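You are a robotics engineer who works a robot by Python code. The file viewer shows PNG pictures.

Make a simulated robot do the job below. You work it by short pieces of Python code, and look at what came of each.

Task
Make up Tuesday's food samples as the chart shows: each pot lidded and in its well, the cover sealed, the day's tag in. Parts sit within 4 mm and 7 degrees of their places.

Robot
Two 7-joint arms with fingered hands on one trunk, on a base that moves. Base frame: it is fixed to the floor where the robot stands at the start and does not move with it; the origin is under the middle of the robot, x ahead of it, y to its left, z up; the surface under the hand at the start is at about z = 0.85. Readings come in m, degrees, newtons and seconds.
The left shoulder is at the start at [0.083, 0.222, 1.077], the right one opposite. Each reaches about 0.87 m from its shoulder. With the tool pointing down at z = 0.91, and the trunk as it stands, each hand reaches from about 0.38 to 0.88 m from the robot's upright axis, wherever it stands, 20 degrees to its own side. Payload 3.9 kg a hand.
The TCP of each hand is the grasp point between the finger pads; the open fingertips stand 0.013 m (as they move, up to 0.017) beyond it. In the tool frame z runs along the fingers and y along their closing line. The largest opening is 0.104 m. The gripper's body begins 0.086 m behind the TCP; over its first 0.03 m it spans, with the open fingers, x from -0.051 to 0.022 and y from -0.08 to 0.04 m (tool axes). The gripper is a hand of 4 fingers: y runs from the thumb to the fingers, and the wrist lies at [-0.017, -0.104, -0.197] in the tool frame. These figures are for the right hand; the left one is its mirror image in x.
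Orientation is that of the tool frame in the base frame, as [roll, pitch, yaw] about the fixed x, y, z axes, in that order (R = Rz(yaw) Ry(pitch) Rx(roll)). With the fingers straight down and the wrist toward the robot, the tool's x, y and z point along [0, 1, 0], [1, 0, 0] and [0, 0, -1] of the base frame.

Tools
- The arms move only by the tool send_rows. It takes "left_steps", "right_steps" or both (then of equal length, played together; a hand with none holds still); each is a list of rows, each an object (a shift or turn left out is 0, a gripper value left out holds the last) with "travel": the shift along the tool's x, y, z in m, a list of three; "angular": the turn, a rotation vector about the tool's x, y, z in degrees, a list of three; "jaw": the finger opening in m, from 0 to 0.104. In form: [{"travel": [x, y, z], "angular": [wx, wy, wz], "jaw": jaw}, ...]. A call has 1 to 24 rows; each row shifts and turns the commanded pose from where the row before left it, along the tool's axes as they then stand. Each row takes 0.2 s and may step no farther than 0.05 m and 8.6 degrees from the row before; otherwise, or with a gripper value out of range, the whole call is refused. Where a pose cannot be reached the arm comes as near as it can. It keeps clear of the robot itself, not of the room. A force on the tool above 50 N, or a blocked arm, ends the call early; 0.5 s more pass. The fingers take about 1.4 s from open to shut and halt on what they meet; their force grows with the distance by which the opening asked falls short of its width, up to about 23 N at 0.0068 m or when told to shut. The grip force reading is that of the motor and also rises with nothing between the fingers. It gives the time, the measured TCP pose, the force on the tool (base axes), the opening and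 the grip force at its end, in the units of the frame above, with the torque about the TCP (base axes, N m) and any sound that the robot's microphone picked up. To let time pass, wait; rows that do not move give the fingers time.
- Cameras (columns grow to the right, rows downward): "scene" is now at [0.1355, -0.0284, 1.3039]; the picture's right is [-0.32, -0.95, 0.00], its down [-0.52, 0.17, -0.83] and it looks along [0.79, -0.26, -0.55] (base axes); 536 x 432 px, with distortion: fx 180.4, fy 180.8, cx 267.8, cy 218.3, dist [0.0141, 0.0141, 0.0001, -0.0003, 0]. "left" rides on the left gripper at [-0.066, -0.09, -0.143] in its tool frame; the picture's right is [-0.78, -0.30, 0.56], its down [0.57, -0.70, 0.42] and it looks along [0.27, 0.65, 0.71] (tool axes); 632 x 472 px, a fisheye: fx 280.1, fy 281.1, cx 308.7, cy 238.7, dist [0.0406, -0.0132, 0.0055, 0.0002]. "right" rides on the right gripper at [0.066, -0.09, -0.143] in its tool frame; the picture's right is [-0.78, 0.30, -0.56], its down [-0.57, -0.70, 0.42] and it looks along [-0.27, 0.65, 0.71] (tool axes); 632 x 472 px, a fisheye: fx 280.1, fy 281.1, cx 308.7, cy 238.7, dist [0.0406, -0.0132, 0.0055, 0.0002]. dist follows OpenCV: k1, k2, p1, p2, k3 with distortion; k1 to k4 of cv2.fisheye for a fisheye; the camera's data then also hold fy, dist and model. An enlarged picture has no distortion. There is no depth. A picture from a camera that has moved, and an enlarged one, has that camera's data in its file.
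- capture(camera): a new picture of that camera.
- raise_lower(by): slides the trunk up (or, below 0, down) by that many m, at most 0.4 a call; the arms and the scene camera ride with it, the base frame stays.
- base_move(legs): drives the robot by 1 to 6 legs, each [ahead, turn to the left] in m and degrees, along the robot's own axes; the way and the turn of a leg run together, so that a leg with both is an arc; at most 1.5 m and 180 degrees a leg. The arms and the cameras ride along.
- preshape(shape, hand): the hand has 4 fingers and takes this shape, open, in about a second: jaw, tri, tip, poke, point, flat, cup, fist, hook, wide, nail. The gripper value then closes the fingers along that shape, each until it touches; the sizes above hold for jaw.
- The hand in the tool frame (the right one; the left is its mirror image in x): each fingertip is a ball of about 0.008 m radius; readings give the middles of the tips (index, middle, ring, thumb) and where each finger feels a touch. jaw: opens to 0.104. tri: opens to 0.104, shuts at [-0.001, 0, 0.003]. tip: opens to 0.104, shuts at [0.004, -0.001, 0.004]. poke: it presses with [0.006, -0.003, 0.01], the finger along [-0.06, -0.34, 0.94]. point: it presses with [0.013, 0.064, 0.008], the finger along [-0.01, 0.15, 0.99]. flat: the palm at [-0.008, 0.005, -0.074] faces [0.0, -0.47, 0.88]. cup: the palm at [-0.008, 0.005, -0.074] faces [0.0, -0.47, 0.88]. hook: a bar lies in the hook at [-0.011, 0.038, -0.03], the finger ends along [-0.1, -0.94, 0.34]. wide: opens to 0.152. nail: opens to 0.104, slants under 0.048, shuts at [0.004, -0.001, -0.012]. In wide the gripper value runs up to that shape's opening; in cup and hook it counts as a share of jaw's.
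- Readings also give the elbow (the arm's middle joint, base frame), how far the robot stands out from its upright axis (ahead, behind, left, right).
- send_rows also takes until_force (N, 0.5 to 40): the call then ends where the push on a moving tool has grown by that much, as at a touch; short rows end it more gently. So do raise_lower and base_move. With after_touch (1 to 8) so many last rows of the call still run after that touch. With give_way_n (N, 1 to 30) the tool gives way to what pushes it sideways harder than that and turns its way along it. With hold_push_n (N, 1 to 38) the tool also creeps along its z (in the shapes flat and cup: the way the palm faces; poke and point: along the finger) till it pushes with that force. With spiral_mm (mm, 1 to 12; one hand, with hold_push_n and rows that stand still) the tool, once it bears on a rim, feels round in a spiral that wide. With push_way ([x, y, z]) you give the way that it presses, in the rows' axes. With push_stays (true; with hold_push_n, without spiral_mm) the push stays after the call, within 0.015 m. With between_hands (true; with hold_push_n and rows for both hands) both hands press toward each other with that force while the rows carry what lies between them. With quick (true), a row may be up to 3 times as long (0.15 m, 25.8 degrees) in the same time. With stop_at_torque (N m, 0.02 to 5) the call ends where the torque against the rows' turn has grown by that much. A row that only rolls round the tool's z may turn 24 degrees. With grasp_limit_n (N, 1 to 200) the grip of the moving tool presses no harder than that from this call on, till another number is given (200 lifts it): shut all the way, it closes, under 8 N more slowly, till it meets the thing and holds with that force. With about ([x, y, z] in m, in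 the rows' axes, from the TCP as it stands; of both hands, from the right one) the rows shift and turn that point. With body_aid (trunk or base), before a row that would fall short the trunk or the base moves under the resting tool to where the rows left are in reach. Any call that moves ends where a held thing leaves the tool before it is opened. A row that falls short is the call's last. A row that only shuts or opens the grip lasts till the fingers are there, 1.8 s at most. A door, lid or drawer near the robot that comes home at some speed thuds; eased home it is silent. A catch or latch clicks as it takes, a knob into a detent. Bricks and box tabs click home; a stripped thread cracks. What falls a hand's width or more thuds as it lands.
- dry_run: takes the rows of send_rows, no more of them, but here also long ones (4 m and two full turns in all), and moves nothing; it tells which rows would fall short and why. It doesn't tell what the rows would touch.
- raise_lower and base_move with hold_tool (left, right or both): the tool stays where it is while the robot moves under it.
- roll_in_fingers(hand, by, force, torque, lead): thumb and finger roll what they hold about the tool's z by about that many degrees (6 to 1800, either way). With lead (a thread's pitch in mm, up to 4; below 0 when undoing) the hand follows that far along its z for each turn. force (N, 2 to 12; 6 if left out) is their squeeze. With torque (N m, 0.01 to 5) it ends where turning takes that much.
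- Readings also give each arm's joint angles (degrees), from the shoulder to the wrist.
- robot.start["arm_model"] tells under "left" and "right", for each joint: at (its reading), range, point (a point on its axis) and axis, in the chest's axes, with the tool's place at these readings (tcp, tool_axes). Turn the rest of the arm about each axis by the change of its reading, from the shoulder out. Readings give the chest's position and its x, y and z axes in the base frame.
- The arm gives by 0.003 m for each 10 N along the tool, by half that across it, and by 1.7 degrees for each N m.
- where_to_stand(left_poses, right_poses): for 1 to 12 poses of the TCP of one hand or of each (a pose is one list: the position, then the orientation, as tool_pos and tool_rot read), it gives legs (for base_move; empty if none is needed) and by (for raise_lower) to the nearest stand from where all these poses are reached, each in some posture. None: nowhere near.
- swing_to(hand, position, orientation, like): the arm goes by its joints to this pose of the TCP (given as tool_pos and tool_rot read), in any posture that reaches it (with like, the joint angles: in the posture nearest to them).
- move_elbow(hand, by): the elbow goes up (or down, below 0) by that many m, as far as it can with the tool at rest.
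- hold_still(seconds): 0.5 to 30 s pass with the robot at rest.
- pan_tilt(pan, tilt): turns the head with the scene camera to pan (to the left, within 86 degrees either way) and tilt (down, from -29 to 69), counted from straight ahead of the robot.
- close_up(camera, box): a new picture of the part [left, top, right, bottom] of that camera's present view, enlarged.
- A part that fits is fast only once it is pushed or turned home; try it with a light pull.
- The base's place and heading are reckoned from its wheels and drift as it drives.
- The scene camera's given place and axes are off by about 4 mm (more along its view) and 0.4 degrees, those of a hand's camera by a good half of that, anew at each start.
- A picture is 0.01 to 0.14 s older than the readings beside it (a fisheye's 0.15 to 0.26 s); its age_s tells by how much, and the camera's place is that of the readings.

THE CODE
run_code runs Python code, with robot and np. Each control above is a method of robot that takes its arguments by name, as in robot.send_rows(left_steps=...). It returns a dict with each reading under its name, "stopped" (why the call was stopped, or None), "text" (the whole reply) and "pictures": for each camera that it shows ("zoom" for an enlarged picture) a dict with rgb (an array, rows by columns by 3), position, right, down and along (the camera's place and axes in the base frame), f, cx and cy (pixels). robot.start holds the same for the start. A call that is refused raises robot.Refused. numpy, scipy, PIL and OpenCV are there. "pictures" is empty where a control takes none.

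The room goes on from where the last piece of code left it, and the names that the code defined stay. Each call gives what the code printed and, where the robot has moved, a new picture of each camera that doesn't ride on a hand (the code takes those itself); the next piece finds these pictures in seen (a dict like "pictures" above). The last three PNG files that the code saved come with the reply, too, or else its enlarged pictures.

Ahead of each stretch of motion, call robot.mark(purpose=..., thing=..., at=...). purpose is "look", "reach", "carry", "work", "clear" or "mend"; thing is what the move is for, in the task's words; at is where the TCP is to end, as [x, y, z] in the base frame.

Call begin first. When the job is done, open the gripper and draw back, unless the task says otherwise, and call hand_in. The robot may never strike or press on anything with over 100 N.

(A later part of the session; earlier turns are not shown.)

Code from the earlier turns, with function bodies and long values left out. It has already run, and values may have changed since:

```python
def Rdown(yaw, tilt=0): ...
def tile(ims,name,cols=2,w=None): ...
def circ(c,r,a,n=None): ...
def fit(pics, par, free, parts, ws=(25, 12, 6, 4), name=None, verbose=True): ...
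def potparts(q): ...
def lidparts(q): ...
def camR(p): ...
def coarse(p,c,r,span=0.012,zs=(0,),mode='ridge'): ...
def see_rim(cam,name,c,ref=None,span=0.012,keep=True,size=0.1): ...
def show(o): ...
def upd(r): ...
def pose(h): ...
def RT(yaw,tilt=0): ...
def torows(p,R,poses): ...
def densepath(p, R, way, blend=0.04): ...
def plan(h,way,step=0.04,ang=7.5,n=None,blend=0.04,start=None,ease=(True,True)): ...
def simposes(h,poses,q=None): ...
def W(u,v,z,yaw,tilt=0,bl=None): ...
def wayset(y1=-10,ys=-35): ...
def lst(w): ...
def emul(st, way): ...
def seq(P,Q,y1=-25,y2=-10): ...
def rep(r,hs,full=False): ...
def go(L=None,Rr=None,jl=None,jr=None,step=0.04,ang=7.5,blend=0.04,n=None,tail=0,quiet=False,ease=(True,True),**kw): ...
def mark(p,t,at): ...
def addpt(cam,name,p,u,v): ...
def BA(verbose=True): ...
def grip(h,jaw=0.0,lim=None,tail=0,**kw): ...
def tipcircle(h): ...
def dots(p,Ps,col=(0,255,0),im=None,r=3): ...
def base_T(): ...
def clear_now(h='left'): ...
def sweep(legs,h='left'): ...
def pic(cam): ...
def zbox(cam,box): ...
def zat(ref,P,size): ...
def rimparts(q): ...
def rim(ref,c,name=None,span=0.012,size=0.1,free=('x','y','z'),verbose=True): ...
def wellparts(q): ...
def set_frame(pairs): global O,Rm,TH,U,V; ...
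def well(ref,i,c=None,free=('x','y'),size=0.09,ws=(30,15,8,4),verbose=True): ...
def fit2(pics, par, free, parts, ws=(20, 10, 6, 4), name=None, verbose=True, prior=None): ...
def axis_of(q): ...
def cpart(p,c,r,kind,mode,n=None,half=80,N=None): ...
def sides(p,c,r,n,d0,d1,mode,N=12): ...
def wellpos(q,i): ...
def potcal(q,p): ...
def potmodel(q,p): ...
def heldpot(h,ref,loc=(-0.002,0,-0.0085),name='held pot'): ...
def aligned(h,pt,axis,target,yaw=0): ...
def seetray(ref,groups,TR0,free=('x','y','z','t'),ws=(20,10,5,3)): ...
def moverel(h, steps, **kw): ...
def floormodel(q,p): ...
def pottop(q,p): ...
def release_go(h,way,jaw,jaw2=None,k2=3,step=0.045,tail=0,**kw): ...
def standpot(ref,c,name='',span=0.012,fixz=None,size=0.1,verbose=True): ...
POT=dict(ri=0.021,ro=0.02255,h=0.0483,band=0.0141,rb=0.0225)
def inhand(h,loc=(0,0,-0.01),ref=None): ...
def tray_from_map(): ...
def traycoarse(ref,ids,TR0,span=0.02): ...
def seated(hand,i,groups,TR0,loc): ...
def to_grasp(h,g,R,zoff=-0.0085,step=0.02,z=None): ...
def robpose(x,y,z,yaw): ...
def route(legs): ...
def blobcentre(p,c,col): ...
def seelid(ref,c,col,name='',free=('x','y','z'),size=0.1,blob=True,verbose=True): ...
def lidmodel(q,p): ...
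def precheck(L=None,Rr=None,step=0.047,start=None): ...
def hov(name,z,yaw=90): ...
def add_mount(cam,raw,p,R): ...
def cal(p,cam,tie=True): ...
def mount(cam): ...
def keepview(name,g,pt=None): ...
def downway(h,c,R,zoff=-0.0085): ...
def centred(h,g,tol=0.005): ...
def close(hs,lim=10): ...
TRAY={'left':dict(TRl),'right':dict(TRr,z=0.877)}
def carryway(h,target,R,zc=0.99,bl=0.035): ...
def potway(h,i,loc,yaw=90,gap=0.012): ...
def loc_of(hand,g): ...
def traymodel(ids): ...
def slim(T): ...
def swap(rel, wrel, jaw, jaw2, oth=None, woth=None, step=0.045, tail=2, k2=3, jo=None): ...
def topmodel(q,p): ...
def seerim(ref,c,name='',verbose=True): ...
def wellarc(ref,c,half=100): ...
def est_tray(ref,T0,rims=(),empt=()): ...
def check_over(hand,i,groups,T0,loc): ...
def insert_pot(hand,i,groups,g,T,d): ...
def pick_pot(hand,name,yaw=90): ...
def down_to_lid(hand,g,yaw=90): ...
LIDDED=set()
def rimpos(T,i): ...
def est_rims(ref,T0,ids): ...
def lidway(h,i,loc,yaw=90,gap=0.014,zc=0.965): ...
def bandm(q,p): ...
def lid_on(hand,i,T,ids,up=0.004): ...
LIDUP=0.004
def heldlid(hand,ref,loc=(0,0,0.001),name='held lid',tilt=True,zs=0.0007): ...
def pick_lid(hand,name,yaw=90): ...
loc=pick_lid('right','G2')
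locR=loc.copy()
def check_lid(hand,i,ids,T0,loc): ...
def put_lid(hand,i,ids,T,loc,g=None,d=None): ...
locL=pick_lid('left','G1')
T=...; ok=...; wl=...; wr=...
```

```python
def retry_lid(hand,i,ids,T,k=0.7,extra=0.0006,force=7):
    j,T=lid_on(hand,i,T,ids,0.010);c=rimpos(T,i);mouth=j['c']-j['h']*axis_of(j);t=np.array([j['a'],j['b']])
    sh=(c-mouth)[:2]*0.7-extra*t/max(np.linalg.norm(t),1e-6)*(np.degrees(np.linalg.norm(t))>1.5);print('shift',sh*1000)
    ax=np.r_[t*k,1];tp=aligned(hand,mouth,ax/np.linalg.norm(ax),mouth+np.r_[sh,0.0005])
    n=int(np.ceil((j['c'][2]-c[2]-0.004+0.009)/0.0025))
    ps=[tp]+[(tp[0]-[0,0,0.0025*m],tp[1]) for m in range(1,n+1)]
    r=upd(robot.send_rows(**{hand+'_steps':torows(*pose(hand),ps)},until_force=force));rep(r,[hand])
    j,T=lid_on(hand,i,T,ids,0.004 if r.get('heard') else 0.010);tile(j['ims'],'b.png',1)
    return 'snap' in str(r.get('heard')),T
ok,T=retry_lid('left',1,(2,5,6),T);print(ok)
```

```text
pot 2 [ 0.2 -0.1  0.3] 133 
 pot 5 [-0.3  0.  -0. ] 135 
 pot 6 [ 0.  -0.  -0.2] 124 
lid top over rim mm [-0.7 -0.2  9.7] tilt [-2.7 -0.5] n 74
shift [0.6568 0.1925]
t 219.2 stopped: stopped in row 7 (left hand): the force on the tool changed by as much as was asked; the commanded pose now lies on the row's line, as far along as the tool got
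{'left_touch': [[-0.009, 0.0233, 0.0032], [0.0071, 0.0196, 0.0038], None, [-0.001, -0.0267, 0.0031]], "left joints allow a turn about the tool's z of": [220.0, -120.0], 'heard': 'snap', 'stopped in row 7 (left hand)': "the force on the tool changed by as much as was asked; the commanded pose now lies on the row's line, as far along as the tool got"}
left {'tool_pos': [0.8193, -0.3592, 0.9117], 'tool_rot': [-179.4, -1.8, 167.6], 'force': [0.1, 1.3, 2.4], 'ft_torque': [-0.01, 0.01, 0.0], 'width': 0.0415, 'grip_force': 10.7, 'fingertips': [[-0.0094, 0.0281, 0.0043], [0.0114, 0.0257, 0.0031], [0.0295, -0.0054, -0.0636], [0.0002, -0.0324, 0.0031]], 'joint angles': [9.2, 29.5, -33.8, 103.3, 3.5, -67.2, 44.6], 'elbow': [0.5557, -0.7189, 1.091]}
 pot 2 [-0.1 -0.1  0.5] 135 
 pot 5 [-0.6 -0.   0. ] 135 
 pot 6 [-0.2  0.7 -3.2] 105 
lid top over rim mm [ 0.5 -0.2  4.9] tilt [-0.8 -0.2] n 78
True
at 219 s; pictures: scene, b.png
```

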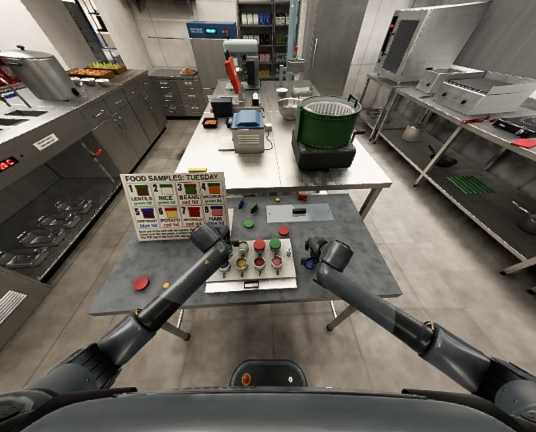

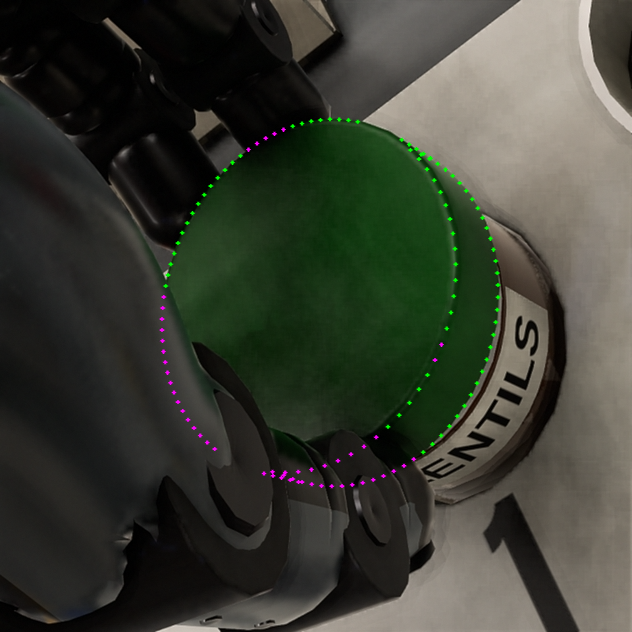

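```python
LIDDED.add(1);TRAY['left']=slim(T)
def est_rims(ref,T0,ids):
    ds=[];txt=[]
    for i in ids:
        if i in LIDDED:
            g=seelid(ref,rimpos(T0,i)+[0,0,LIDUP],'',blob=False,size=0.075,verbose=False);c=g['c']-[0,0,LIDUP];ok=g['n']>85
        else: g=seerim(ref,rimpos(T0,i),verbose=False);c=g['c'];ok=g['n']>110
        txt.append('%d:%s %d%s'%(i,np.round((c-rimpos(T0,i))*1000,1),g['n'],'' if ok else ' unused'))
        if ok: ds.append(c-rimpos(T0,i))
    print(' pots',' '.join(txt))
    d=np.median(ds,0);T=slim(T0);T['x']+=d[0];T['y']+=d[1];T['z']+=d[2];return T
def put_lid(hand,i,ids,T,loc,g=None,d=None):
    key='L' if hand=='left' else 'Rr'
    if g is None: g,T,d=check_lid(hand,i,ids,T,loc)
    if g['n']<50 or np.hypot(*d[:2])>0.008: print('unsure');return None,T
    if np.hypot(*d[:2])>0.0008:
        k=0.6 if np.degrees(np.hypot(g['a'],g['b']))>1.2 else 0
        tp=aligned(hand,g['bot'],np.array([g['a']*k,g['b']*k,1])/np.linalg.norm([g['a']*k,g['b']*k,1]),g['bot']+d*[0.85,0.85,1]+[0,0,0.004])
        go(**{key:[tp]},step=0.006,tail=2,quiet=True)
        g,T,d=check_lid(hand,i,ids,T,loc)
    if g['n']<50 or np.hypot(*d[:2])>0.003: print('unsure');return None,T
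    mark('work','lid on pot %d'%i,pose(hand)[0]+d-[0,0,0.008])
    n=int(np.ceil((-d[2]+0.008+0.009)/0.003))
    r=moverel(hand,[[d[0]*0.75,d[1]*0.75,-0.001]]+[[0,0,-0.003]]*n,until_force=7)
    j,T=lid_on(hand,i,T,ids,0.004 if r.get('heard') else 0.011);tile(j['ims'],'b.png',1)
    return 'snap' in str(r.get('heard')),T
locR=pick_lid('right','B2')
if locR is not None:
    wl=carryway('left',*hov('R1',0.90),zc=0.97,bl=0.025);wr=lidway('right',8,locR,yaw=98,gap=0.012)
    mark('carry','blue lid on the ham pot',np.r_[rimpos(TRAY['right'],8)[:2],0.911])
    if precheck(wl,wr):
        r=swap('left',wl,0.058,0.07,'right',wr)
        ok,T=put_lid('right',8,(7,6,2),TRAY['right'],locR);print(ok)
```

```text
B2 {'x': 1.1539, 'y': -0.4996, 'z': 0.8605, 'inl': 0.9826, 'n': 113.0}
 vs map [-0.1 -1.9]
t 221.6 stopped: stopped in row 6 (right hand): the force on the tool changed by as much as was asked; the commanded pose now lies on the row's line, as far along as the tool got
{'left_touch': [[-0.0086, 0.0237, 0.0044], [0.0084, 0.0203, 0.0031], None, [-0.0004, -0.0261, 0.0028]], 'right_touch': [None, [-0.0119, 0.0426, 0.0132], None, None], "right joints allow a turn about the tool's z of": [120.0, -230.0], 'stopped in row 6 (right hand)': "the force on the tool changed by as much as was asked; the commanded pose now lies on the row's line, as far along as the tool got"}
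right {'tool_pos': [1.154, -0.5003, 0.8628], 'tool_rot': [179.9, -0.1, 167.8], 'force': [0.6, -0.5, 0.6], 'ft_torque': [-0.01, -0.03, 0.01], 'width': 0.0697, 'grip_force': 0.1, 'fingertips': [[0.0105, 0.0433, 0.004], [-0.0104, 0.0422, 0.0038], [-0.0301, -0.0069, -0.0541], [-0.0005, -0.0436, 0.0033]], 'joint angles': [5.7, 40.9, -45.4, 106.3, 1.5, -56.0, 56.7], 'elbow': [1.2736, -0.9272, 1.1095]}
held lid top [ 1.1542 -0.4998  0.8604] in tool mm [-0.1  0.5  2.4] tilt [ 0.1 -0.1] n 85
t 223.5 stopped: None
{'left_mean force': [-0.22, -0.21, 0.86], 'left_touch': [[-0.0085, 0.0229, 0.0039], [0.0072, 0.0198, 0.0032], None, [-0.0016, -0.0255, 0.0034]], 'right_mean force': [0.1, 0.13, 0.62], 'right_touch': [[0.0079, 0.0245, 0.0045], [-0.0088, 0.023, 0.0052], None, [-0.0014, -0.025, 0.0033]], "right joints allow a turn about the tool's z of": [120.0, -230.0]}
right {'tool_pos': [1.1542, -0.5003, 0.8625], 'tool_rot': [180.0, -0.1, 167.8], 'force': [0.2, 0.6, -0.9], 'ft_torque': [0.01, -0.01, 0.0], 'width': 0.0433, 'grip_force': 9.5, 'fingertips': [[0.0093, 0.0289, 0.0039], [-0.0113, 0.0273, 0.0042], [-0.0298, -0.0072, -0.0578], [-0.0013, -0.0309, 0.0031]], 'joint angles': [5.7, 40.9, -45.4, 106.3, 1.6, -56.0, 56.7], 'elbow': [1.2722, -0.9287, 1.113]}
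held lid top [ 1.1547 -0.4981  0.8608] in tool mm [-0.1  2.3  1.7] tilt [ 0.1 -0. ] n 77
check: 12 rows; every row is in reach ; arms apart 0.178 chart 0.052
t 227.5 stopped: None
{'left_mean force': [-0.16, 0.17, -0.19], 'right_mean force': [-0.07, -0.04, -0.2], 'right_touch': [[0.0089, 0.0235, 0.0044], [-0.009, 0.022, 0.0051], None, [-0.0013, -0.0252, 0.0027]], "left joints allow a turn about the tool's z of": [190.0, -220.0], "right joints allow a turn about the tool's z of": [80.0, -240.0]}
left {'tool_pos': [0.4841, -0.414, 0.8981], 'tool_rot': [-179.8, 0.1, 167.7], 'force': [0.6, 0.9, 0.3], 'ft_torque': [-0.02, 0.01, -0.01], 'width': 0.0696, 'grip_force': 0.0, 'fingertips': [[-0.0117, 0.0423, 0.0039], [0.0108, 0.0416, 0.0041], [0.0304, -0.0071, -0.0538], [-0.0001, -0.0426, 0.0034]], 'joint angles': [-26.9, 50.2, 4.6, 108.0, 44.6, -42.7, 7.7], 'elbow': [0.4246, -0.8545, 1.173]}
right {'tool_pos': [1.0142, -0.482, 0.9345], 'tool_rot': [179.9, -0.1, 175.7], 'force': [0.1, 0.7, -0.7], 'ft_torque': [-0.05, -0.02, 0.01], 'width': 0.0425, 'grip_force': 9.7, 'fingertips': [[0.0093, 0.0289, 0.0039], [-0.0107, 0.0273, 0.0037], [-0.0304, -0.0037, -0.065], [-0.0002, -0.0321, 0.0025]], 'joint angles': [16.8, 31.1, -55.8, 113.1, 0.5, -72.9, 57.3], 'elbow': [1.2374, -0.859, 1.098]}
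 rows 12 left off mm [-0.6  2.3 -1.9]
 rows 12 right off mm [0.9 2.9 2.3]
held lid top [ 1.0146 -0.4802  0.9328] in tool mm [-0.3  1.9  1.7] tilt [2.5 0.3] n 73
 pots 7:[-1.1  3.2  0.7] 135 6:[-1.3  3.3  0.4] 135 2:[-1.   3.3  0.8] 134
 own edge says [ 0.3 -0.2  0. ] 35
rim - lid mouth mm [ -1.5   0.7 -13. ]
 rows 4 right off mm [ 0.2 -0.9 -2.7] deg [-0.25 -0.39 -0.  ]
held lid top [ 1.0133 -0.4804  0.9211] in tool mm [-0.3  1.9  1.7] tilt [0.7 0.4] n 71
 pots 7:[ 1.5 -1.  -1.8] 135 6:[ 1.1 -0.6 -3.2] 135 2:[ 1.5 -0.6 -2.8] 135
 own edge says [0.9 0.2 0. ] 30
rim - lid mouth mm [ 1.3  0.6 -4.1]
t 230.8 stopped: stopped in row 8 (right hand): the force on the tool changed by as much as was asked; the commanded pose now lies on the row's line, as far along as the tool got
{'right_touch': [[0.0084, 0.0224, 0.0037], [-0.0094, 0.0222, 0.0048], None, [-0.0011, -0.027, 0.0031]], "right joints allow a turn about the tool's z of": [80.0, -240.0], 'heard': 'snap', 'stopped in row 8 (right hand)': "the force on the tool changed by as much as was asked; the commanded pose now lies on the row's line, as far along as the tool got"}
right {'tool_pos': [1.0125, -0.4815, 0.9129], 'tool_rot': [179.7, 1.8, 175.7], 'force': [1.9, 0.8, 3.1], 'ft_torque': [0.03, 0.01, 0.02], 'width': 0.043, 'grip_force': 9.9, 'fingertips': [[0.0094, 0.028, 0.0039], [-0.0107, 0.0273, 0.0037], [-0.0304, -0.0037, -0.065], [0.0007, -0.0329, 0.0021]], 'joint angles': [16.7, 29.5, -57.6, 109.1, -2.6, -71.3, 58.1], 'elbow': [1.2292, -0.8627, 1.0895]}
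 moved mm [-0.3  0.8 -9.9]
 pots 7:[-0.5 -0.3  2.9] 135 6:[-0.7 -0.3  2.6] 135 2:[-0.6 -0.1  2.8] 134
lid top over rim mm [-0.2 -0.1  4.5] tilt [ 0.7 -0. ] n 77
True
at 231 s; pictures: scene, c.png, a.png, b.png
```

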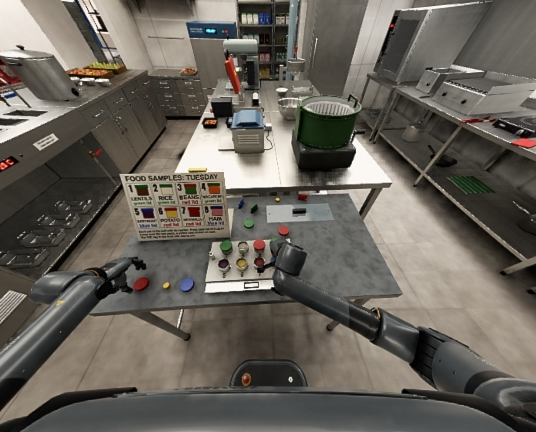

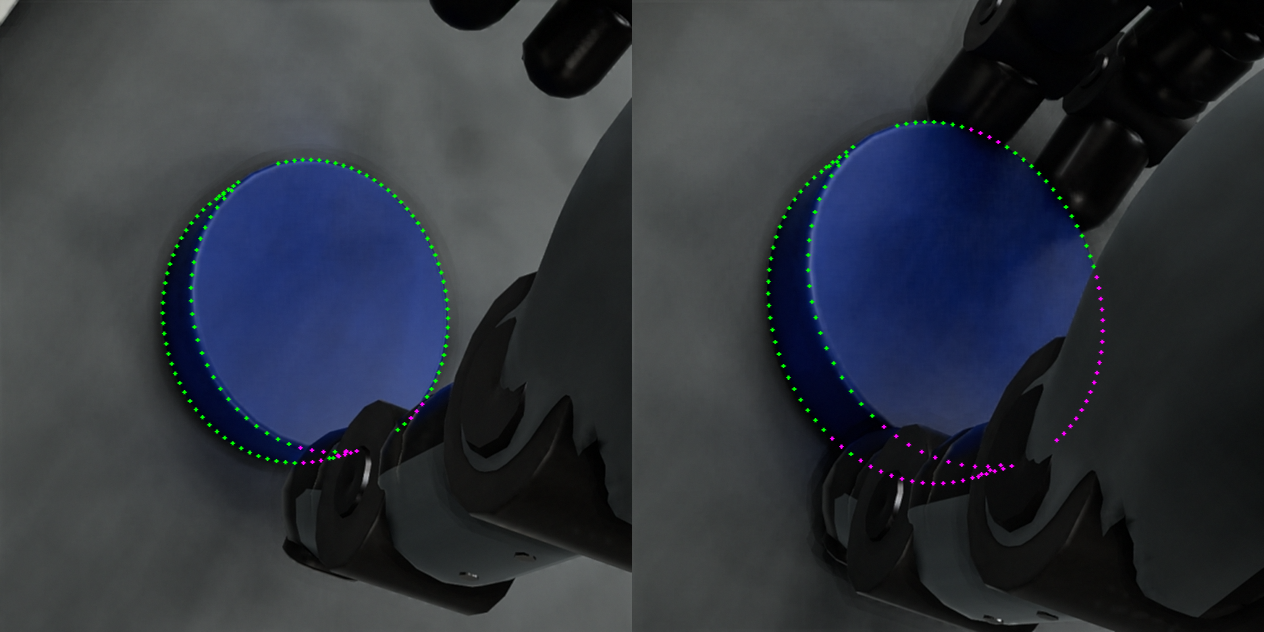

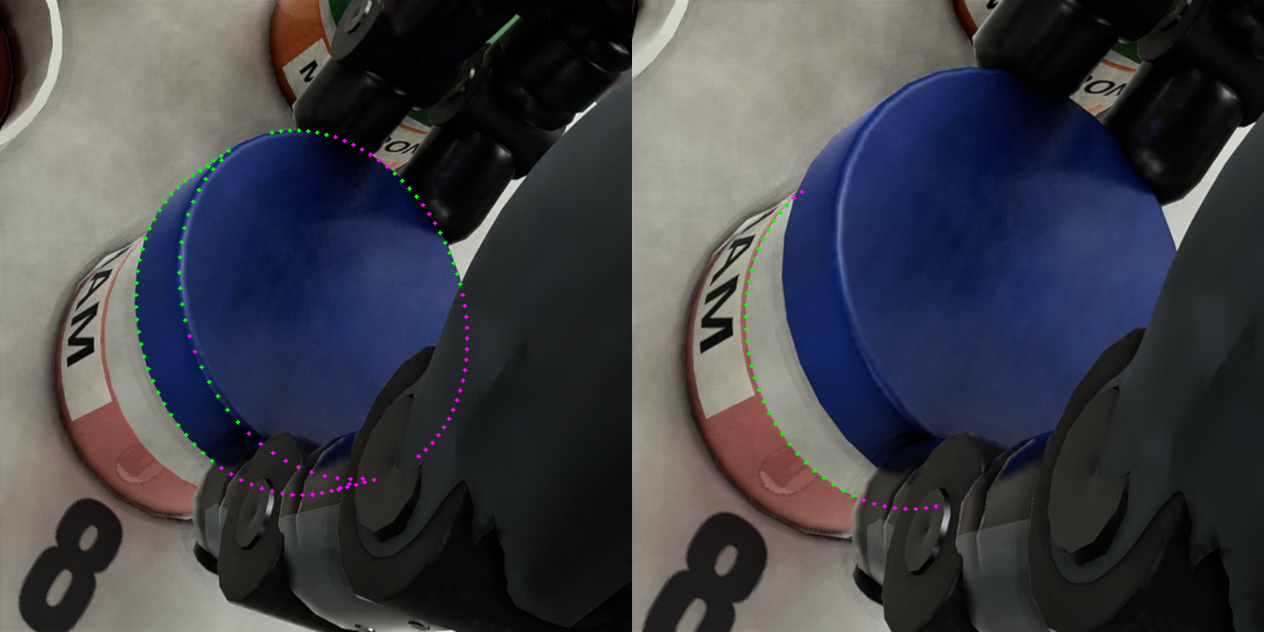

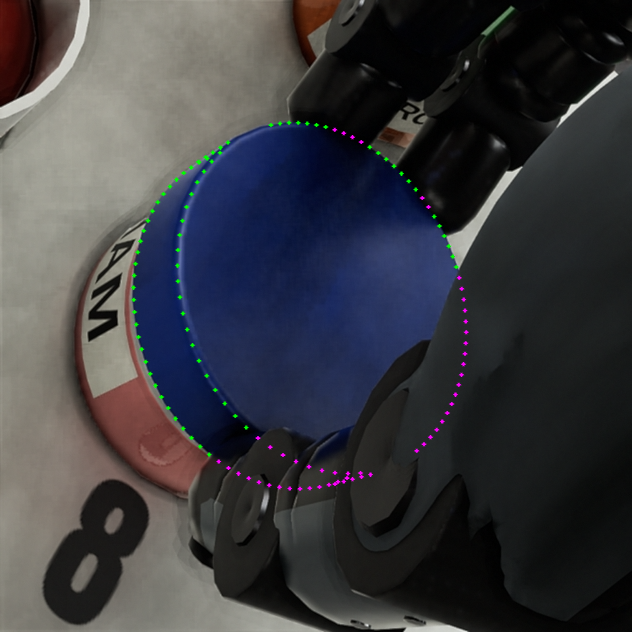

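```python
LIDDED.add(8); TRAY['right']=slim(T)
import inspect
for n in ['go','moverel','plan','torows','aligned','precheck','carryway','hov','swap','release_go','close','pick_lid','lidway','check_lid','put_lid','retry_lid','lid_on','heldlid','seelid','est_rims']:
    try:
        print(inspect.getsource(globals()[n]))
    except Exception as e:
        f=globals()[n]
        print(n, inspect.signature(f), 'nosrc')
```

```text
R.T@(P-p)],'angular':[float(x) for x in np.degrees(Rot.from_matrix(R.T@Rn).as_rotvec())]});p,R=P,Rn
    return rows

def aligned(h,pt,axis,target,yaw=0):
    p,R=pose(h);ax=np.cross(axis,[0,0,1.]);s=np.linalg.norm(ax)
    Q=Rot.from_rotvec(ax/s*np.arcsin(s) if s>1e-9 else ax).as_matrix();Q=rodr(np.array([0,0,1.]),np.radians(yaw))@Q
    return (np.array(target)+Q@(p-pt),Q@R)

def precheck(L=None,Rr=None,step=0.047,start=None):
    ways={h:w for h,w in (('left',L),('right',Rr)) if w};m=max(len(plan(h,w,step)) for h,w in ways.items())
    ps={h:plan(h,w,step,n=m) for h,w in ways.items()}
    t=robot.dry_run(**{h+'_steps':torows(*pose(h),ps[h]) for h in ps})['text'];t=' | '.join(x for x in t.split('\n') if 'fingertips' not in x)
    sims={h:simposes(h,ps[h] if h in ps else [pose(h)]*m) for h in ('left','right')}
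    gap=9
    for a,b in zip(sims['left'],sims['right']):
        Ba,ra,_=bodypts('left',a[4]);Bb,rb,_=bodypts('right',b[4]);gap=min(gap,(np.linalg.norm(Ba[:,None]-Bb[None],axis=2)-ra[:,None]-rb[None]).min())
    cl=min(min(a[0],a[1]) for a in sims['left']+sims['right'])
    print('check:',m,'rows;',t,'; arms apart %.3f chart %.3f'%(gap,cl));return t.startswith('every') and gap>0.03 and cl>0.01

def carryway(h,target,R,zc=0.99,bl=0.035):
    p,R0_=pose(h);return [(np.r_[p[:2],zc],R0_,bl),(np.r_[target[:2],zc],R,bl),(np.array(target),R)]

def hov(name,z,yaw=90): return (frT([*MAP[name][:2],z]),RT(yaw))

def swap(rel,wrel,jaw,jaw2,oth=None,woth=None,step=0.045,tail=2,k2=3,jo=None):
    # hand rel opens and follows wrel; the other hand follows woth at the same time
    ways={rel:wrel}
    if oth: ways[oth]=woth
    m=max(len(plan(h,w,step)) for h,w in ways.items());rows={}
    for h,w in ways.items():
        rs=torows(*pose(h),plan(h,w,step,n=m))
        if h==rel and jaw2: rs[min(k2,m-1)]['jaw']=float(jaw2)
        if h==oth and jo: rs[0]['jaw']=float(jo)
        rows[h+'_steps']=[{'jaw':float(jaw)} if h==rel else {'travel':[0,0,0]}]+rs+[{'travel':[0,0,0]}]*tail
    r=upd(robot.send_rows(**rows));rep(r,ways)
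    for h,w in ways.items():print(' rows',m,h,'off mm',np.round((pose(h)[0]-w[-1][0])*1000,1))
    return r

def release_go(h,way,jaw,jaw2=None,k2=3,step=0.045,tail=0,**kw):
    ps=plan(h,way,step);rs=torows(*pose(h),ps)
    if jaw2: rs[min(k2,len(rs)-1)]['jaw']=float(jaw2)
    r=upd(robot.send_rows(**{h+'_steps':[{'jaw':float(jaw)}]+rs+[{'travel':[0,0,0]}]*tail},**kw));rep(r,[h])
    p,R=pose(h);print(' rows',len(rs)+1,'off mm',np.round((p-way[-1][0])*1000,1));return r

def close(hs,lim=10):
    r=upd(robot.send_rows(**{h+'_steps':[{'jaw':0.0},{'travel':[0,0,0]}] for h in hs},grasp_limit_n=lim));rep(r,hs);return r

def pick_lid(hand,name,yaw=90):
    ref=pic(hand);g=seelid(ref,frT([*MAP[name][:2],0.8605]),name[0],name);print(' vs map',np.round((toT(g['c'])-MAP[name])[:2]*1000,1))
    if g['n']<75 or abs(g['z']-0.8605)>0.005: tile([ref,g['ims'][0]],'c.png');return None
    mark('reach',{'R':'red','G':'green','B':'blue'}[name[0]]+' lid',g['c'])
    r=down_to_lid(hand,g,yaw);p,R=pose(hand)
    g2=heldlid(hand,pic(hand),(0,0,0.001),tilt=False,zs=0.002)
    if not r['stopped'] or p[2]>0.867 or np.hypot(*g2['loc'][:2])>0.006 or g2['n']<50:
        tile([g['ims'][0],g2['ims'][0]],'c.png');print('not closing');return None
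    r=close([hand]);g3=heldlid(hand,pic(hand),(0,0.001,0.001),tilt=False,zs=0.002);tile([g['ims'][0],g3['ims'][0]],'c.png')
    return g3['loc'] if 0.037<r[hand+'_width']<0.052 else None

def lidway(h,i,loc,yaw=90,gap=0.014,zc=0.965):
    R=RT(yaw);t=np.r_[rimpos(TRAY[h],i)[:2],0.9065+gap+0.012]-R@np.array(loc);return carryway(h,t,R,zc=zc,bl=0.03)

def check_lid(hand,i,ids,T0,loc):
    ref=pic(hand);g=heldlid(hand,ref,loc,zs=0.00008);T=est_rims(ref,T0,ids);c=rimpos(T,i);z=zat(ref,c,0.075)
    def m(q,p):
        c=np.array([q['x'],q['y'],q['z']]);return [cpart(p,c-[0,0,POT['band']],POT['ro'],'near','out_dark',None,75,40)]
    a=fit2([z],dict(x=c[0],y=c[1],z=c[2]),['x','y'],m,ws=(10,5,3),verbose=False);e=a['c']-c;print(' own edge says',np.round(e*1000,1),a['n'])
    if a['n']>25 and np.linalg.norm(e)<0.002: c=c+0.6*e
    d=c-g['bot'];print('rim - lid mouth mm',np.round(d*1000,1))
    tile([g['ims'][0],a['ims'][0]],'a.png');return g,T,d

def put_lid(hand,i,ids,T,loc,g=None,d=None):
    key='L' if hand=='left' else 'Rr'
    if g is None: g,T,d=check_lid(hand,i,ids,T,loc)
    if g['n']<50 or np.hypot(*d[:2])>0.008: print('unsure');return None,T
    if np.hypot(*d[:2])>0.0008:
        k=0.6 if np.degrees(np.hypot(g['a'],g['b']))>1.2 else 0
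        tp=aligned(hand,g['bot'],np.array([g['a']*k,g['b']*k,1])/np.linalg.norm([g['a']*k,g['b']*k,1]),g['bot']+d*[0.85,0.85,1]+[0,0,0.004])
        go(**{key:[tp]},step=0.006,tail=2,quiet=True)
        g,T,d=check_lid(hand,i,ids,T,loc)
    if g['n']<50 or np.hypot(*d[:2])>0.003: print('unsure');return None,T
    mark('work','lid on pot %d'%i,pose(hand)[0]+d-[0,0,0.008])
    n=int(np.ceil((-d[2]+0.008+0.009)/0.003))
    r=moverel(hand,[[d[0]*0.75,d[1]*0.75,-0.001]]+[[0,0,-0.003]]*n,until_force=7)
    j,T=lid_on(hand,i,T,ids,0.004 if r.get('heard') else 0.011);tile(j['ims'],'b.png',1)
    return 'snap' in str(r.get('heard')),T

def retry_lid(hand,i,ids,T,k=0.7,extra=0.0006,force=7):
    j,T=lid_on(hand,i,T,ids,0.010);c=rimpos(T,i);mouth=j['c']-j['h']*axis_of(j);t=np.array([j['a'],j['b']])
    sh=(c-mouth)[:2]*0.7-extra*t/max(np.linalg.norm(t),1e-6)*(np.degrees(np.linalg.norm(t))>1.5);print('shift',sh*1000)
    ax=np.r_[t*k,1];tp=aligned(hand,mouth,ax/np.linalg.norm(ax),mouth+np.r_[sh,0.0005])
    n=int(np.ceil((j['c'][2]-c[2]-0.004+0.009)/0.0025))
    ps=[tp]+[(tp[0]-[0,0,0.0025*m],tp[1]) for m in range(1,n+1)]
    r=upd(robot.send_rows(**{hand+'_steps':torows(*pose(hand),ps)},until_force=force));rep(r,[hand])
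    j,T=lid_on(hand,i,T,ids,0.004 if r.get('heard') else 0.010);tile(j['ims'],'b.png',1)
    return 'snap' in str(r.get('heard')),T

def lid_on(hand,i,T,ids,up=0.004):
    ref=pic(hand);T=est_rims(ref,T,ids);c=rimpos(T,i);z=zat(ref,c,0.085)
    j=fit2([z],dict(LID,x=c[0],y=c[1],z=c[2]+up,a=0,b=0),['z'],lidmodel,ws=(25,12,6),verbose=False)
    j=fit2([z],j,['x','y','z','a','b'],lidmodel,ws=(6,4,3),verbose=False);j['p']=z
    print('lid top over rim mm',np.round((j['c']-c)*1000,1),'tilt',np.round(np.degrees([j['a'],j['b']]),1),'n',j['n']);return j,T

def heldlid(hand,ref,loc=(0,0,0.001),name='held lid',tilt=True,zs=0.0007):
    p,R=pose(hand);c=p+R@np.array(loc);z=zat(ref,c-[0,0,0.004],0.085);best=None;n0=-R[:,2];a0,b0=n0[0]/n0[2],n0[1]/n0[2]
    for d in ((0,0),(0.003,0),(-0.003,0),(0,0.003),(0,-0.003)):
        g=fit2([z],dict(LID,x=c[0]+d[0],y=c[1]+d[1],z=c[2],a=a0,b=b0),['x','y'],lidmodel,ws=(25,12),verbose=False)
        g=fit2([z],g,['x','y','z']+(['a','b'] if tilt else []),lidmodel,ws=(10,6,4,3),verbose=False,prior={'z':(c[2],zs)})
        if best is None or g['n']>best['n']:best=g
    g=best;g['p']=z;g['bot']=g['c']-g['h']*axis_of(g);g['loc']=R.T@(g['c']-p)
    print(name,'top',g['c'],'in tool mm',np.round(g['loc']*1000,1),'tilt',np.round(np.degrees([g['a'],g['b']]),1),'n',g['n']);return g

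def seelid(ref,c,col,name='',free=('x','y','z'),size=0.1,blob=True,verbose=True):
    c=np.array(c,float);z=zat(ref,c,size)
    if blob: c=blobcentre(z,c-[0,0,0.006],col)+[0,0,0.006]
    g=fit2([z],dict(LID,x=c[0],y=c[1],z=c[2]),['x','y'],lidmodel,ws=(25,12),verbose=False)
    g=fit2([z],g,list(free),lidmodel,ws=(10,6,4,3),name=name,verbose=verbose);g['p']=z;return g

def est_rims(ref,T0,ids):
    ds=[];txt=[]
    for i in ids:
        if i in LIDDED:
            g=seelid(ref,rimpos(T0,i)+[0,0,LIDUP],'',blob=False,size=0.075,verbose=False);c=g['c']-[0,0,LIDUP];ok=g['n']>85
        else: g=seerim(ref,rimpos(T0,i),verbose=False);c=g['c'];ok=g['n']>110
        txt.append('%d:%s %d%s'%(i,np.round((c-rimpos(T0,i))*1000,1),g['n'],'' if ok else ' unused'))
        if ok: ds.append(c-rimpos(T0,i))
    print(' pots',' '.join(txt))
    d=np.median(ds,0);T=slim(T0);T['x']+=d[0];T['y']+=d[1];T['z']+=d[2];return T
at 231 s; pictures: none, as the robot has not moved
```

```python
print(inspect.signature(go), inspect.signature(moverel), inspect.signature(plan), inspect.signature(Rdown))
print(pose('left')[0],pose('right')[0])
locL=pick_lid('left','R1');print(locL)
```

```text
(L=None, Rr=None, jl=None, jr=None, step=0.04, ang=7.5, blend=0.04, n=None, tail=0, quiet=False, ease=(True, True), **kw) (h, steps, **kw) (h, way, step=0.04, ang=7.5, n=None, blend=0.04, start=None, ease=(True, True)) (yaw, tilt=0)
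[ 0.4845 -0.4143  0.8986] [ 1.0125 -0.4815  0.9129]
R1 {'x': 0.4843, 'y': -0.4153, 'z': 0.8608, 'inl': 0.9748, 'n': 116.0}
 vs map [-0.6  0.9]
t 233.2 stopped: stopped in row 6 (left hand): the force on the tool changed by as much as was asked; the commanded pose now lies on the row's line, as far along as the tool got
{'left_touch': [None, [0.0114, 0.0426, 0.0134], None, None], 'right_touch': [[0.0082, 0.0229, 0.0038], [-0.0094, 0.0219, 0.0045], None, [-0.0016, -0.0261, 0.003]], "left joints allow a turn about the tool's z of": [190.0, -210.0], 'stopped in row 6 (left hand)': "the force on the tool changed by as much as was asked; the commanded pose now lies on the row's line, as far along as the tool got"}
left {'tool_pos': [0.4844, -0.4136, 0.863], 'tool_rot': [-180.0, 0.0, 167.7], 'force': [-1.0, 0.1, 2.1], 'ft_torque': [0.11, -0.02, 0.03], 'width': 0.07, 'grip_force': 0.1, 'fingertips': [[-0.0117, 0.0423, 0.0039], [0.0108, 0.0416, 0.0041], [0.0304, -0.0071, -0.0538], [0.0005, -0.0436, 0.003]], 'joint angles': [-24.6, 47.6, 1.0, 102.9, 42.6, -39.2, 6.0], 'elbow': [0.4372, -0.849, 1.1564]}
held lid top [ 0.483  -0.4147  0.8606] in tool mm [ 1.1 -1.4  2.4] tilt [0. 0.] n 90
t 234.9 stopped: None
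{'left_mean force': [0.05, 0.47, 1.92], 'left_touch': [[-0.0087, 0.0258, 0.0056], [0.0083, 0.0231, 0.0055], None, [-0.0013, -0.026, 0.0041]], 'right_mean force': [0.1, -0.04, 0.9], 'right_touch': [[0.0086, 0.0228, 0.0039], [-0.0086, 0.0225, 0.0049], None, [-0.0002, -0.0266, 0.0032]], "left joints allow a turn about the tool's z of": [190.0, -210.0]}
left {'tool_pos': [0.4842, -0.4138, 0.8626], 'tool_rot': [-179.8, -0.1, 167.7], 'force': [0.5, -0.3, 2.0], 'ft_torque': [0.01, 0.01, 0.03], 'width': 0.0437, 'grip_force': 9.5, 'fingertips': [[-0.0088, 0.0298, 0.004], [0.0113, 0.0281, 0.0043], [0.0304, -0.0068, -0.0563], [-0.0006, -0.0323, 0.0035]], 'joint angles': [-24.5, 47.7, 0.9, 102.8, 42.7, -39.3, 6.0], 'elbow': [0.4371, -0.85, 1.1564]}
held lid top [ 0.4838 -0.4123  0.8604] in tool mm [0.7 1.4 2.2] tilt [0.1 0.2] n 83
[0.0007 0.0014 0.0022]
at 235 s; pictures: scene, c.png
```

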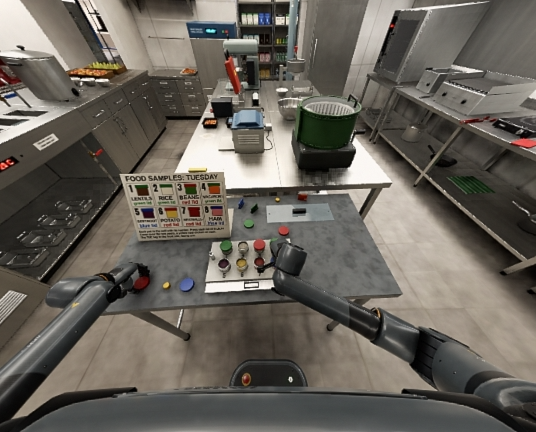

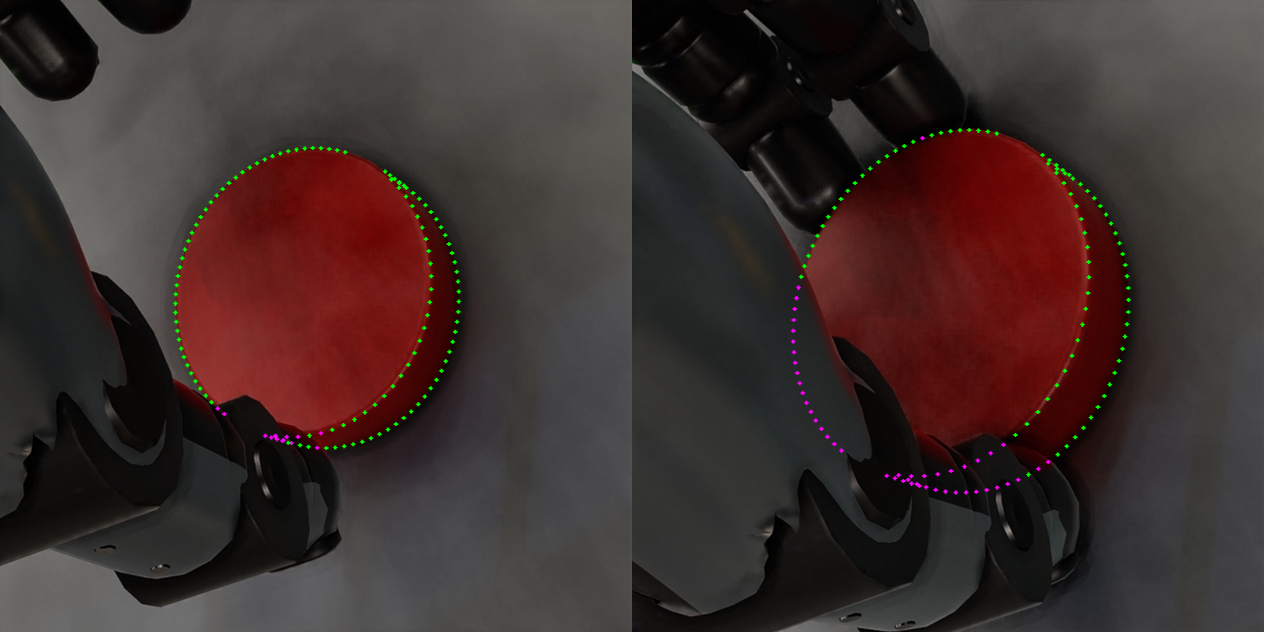

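```python
wR=carryway('right',*hov('R3',0.90),zc=0.97,bl=0.025); wL=lidway('left',6,locL,gap=0.012)
ok=precheck(wL,wR)
if ok:
    mark('carry','red lid to pot 6 (potato)',wL[-1][0])
    r=swap('right',wR,0.058,0.07,'left',wL)
    g,T,d=check_lid('left',6,[7,3,8,4],TRAY['left'],locL)
```

```text
check: 13 rows; every row is in reach ; arms apart 0.098 chart 0.135
t 239.5 stopped: None
{'left_mean force': [0.18, -0.11, -0.04], 'left_touch': [[-0.0083, 0.0239, 0.0043], [0.009, 0.0231, 0.0045], None, [0.0005, -0.025, 0.0023]], 'right_mean force': [0.02, 0.18, 0.05], "left joints allow a turn about the tool's z of": [260.0, -70.0], "right joints allow a turn about the tool's z of": [60.0, -70.0]}
right {'tool_pos': [1.0992, -0.3051, 0.8979], 'tool_rot': [-179.9, -0.1, 167.8], 'force': [0.4, -0.5, -0.7], 'ft_torque': [0.02, 0.0, 0.0], 'width': 0.0676, 'grip_force': 0.0, 'fingertips': [[0.0106, 0.0416, 0.0045], [-0.0109, 0.0434, 0.0044], [-0.0301, -0.0069, -0.0546], [0.0003, -0.0436, 0.0028]], 'joint angles': [38.3, 18.9, -48.8, 68.0, 13.2, -55.8, 51.4], 'elbow': [1.1945, -0.743, 1.1359]}
left {'tool_pos': [0.8733, -0.4557, 0.9302], 'tool_rot': [179.7, 0.1, 167.8], 'force': [0.0, 0.6, 0.1], 'ft_torque': [0.02, -0.02, 0.01], 'width': 0.0427, 'grip_force': 10.3, 'fingertips': [[-0.0086, 0.0287, 0.0035], [0.0113, 0.0281, 0.0043], [0.0298, -0.0054, -0.0633], [0.0008, -0.0309, 0.0027]], 'joint angles': [-0.5, 23.0, -40.3, 116.5, -10.5, -75.1, 49.4], 'elbow': [0.5752, -0.7769, 1.0665]}
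 rows 14 right off mm [-0.1  0.1 -2.1]
 rows 14 left off mm [-0.5 -1.8 -2.5]
held lid top [ 0.8732 -0.4528  0.928 ] in tool mm [0.7 2.8 2.2] tilt [-1.3  0.2] n 73
 pots 7:[ 0.8  0.7 -1. ] 135 3:[ 0.9  0.9 -1. ] 102 8:[ 0.9  0.7 -1.7] 123 4:[ 1.4  0.8 -1.3] 108
 own edge says [-0.3 -0.1  0. ] 32
rim - lid mouth mm [  0.6   1.1 -11.1]
at 240 s; pictures: scene, a.png
```

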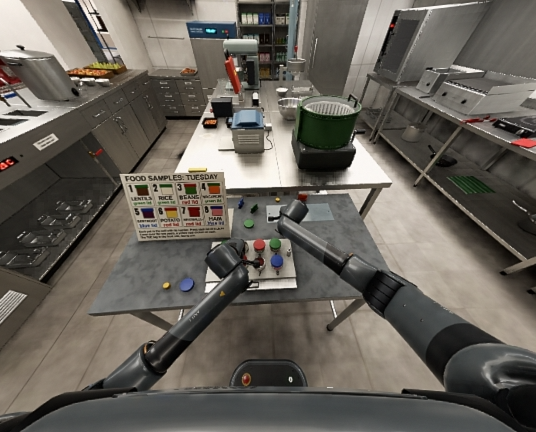

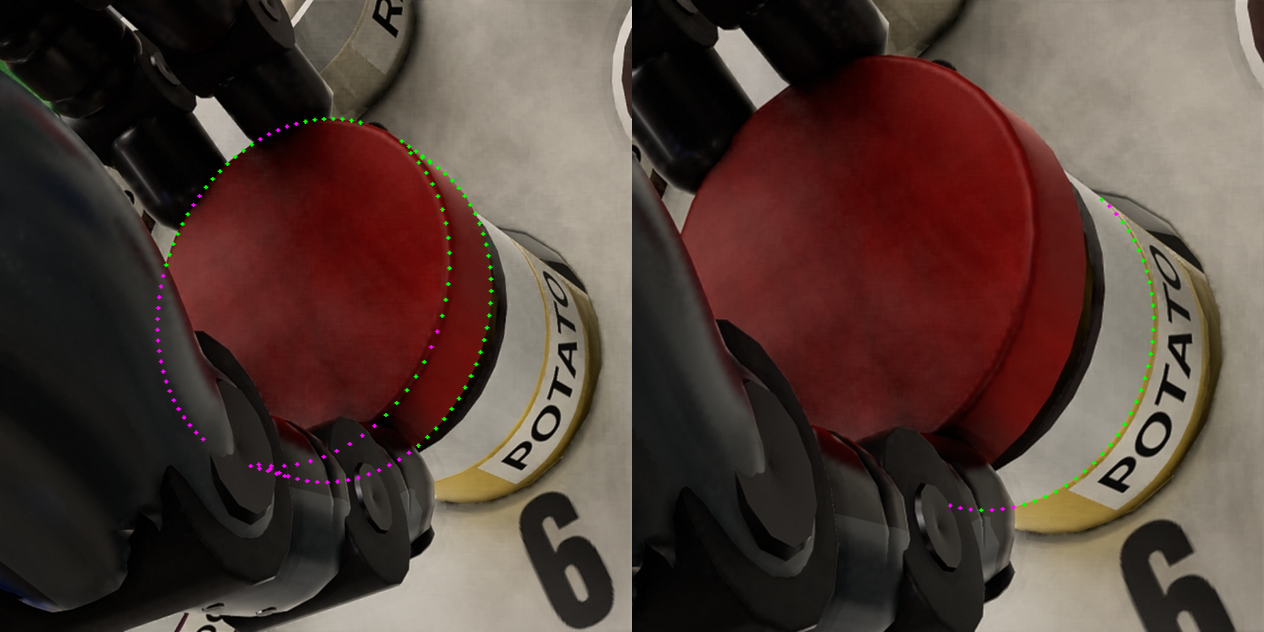

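```python
snap,T=put_lid('left',6,[7,3,8,4],T,locL,g,d);print(snap)
```

```text
rows 4 left off mm [-0.2 -0.6  1. ] deg [0.17 0.16 0.1 ]
held lid top [ 0.8737 -0.4524  0.9219] in tool mm [0.7 2.9 2.2] tilt [-0.4  0.1] n 69
 pots 7:[-0.7 -1.   1.3] 135 3:[-0.7 -0.7  1.5] 107 8:[-0.6 -0.7  0.5] 119 4:[-0.3 -0.7  1.2] 109
 own edge says [-0.3 -0.3  0. ] 30
rim - lid mouth mm [-0.2 -0.1 -3.7]
t 242.8 stopped: stopped in row 8 (left hand): the force on the tool changed by as much as was asked; the commanded pose now lies on the row's line, as far along as the tool got
{'left_touch': [[-0.0091, 0.0236, 0.0037], [0.0082, 0.022, 0.0014], None, [-0.0012, -0.0248, 0.0006]], "left joints allow a turn about the tool's z of": [250.0, -70.0], 'heard': 'snap', 'stopped in row 8 (left hand)': "the force on the tool changed by as much as was asked; the commanded pose now lies on the row's line, as far along as the tool got"}
left {'tool_pos': [0.8735, -0.4543, 0.9085], 'tool_rot': [179.6, -0.9, 167.8], 'force': [0.0, 0.6, 2.3], 'ft_torque': [0.05, -0.01, 0.01], 'width': 0.0423, 'grip_force': 9.9, 'fingertips': [[-0.0086, 0.0287, 0.0035], [0.0105, 0.0255, 0.0036], [0.0298, -0.0047, -0.0638], [0.0008, -0.0309, 0.0027]], 'joint angles': [-0.2, 23.2, -41.7, 112.4, -12.0, -72.1, 51.2], 'elbow': [0.571, -0.7743, 1.0677]}
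 moved mm [ -0.3   1.1 -15.6]
 pots 7:[ 0.1 -0.9  1. ] 135 3:[ 0.3 -0.6  1. ] 108 8:[ 0.1 -0.9  0.4] 122 4:[ 0.8 -0.7  0.6] 111
lid top over rim mm [0.3 1.2 3.8] tilt [-1. -0.] n 69
True
at 243 s; pictures: scene, a.png, b.png
```

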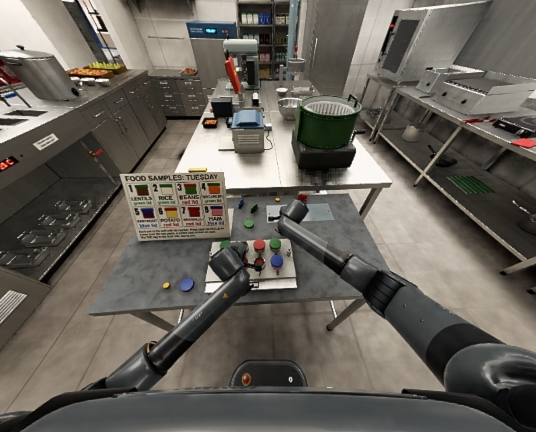

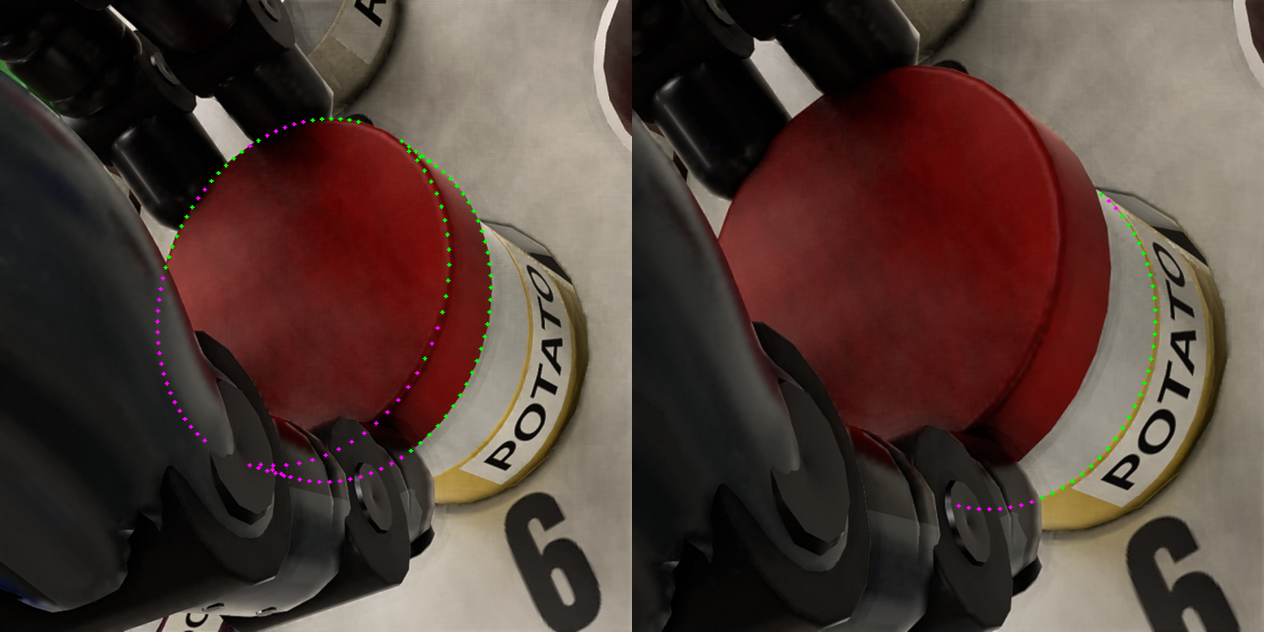

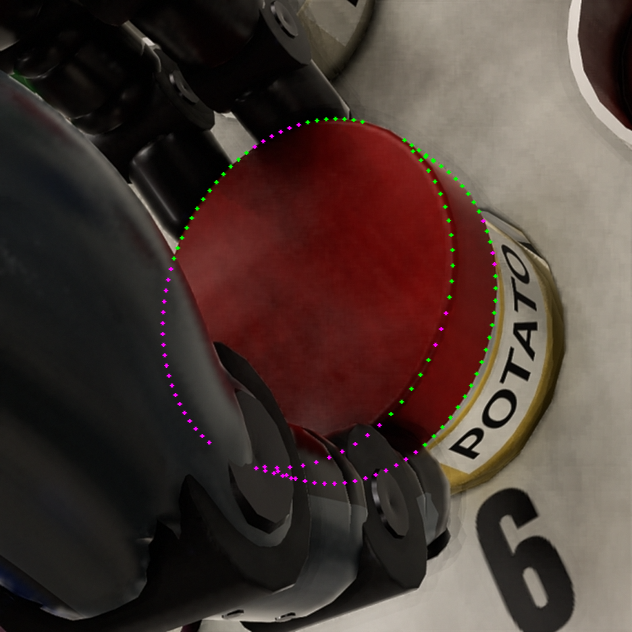

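```python
LIDDED.add(6); TRAY['left']=slim(T)
locR=pick_lid('right','R3');print(locR)
```

```text
R3 {'x': 1.1009, 'y': -0.3078, 'z': 0.8587, 'inl': 0.8443, 'n': 103.0}
 vs map [ 2.1 -2.2]
t 245.2 stopped: stopped in row 6 (right hand): the force on the tool changed by as much as was asked; the commanded pose now lies on the row's line, as far along as the tool got
{'left_touch': [[-0.0095, 0.0242, 0.0023], [0.0094, 0.0222, 0.0017], None, [-0.0001, -0.0246, 0.0005]], 'right_touch': [None, [-0.0119, 0.0436, 0.013], None, None], "right joints allow a turn about the tool's z of": [60.0, -60.0], 'stopped in row 6 (right hand)': "the force on the tool changed by as much as was asked; the commanded pose now lies on the row's line, as far along as the tool got"}
right {'tool_pos': [1.0998, -0.3069, 0.8632], 'tool_rot': [180.0, 0.0, 167.7], 'force': [0.7, -0.1, 1.2], 'ft_torque': [0.05, -0.03, -0.01], 'width': 0.0679, 'grip_force': 0.0, 'fingertips': [[0.0106, 0.0416, 0.0045], [-0.0109, 0.0434, 0.0044], [-0.0301, -0.0069, -0.0546], [0.0003, -0.0436, 0.0028]], 'joint angles': [37.7, 16.4, -50.1, 61.3, 11.1, -50.4, 52.6], 'elbow': [1.1794, -0.7403, 1.1309]}
held lid top [ 1.0998 -0.3073  0.8592] in tool mm [-0.1 -0.3  4. ] tilt [-0. -0.] n 88
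t 246.9 stopped: None
{'left_mean force': [0.13, -0.04, 0.7], 'left_touch': [[-0.0091, 0.0237, 0.0026], [0.0087, 0.0213, 0.0022], None, [-0.0001, -0.0248, 0.0011]], 'right_mean force': [-0.15, 0.26, 0.48], 'right_touch': [[0.0082, 0.0246, 0.005], [-0.0084, 0.0216, 0.0037], None, [-0.0001, -0.0247, 0.0024]], "right joints allow a turn about the tool's z of": [60.0, -60.0]}
right {'tool_pos': [1.1005, -0.3074, 0.8634], 'tool_rot': [-179.9, -0.1, 167.8], 'force': [-0.4, -0.5, 1.1], 'ft_torque': [0.0, 0.02, 0.03], 'width': 0.0442, 'grip_force': 9.8, 'fingertips': [[0.0091, 0.0305, 0.005], [-0.0112, 0.0284, 0.0023], [-0.0299, -0.0071, -0.0566], [-0.0002, -0.0309, 0.0024]], 'joint angles': [37.6, 16.5, -50.0, 61.7, 11.1, -50.6, 52.5], 'elbow': [1.1786, -0.7426, 1.1321]}
held lid top [ 1.1011 -0.3051  0.8596] in tool mm [-0.1  2.4  3.8] tilt [0.1 0.1] n 79
[-0.0001  0.0024  0.0038]
at 247 s; pictures: scene, c.png
```

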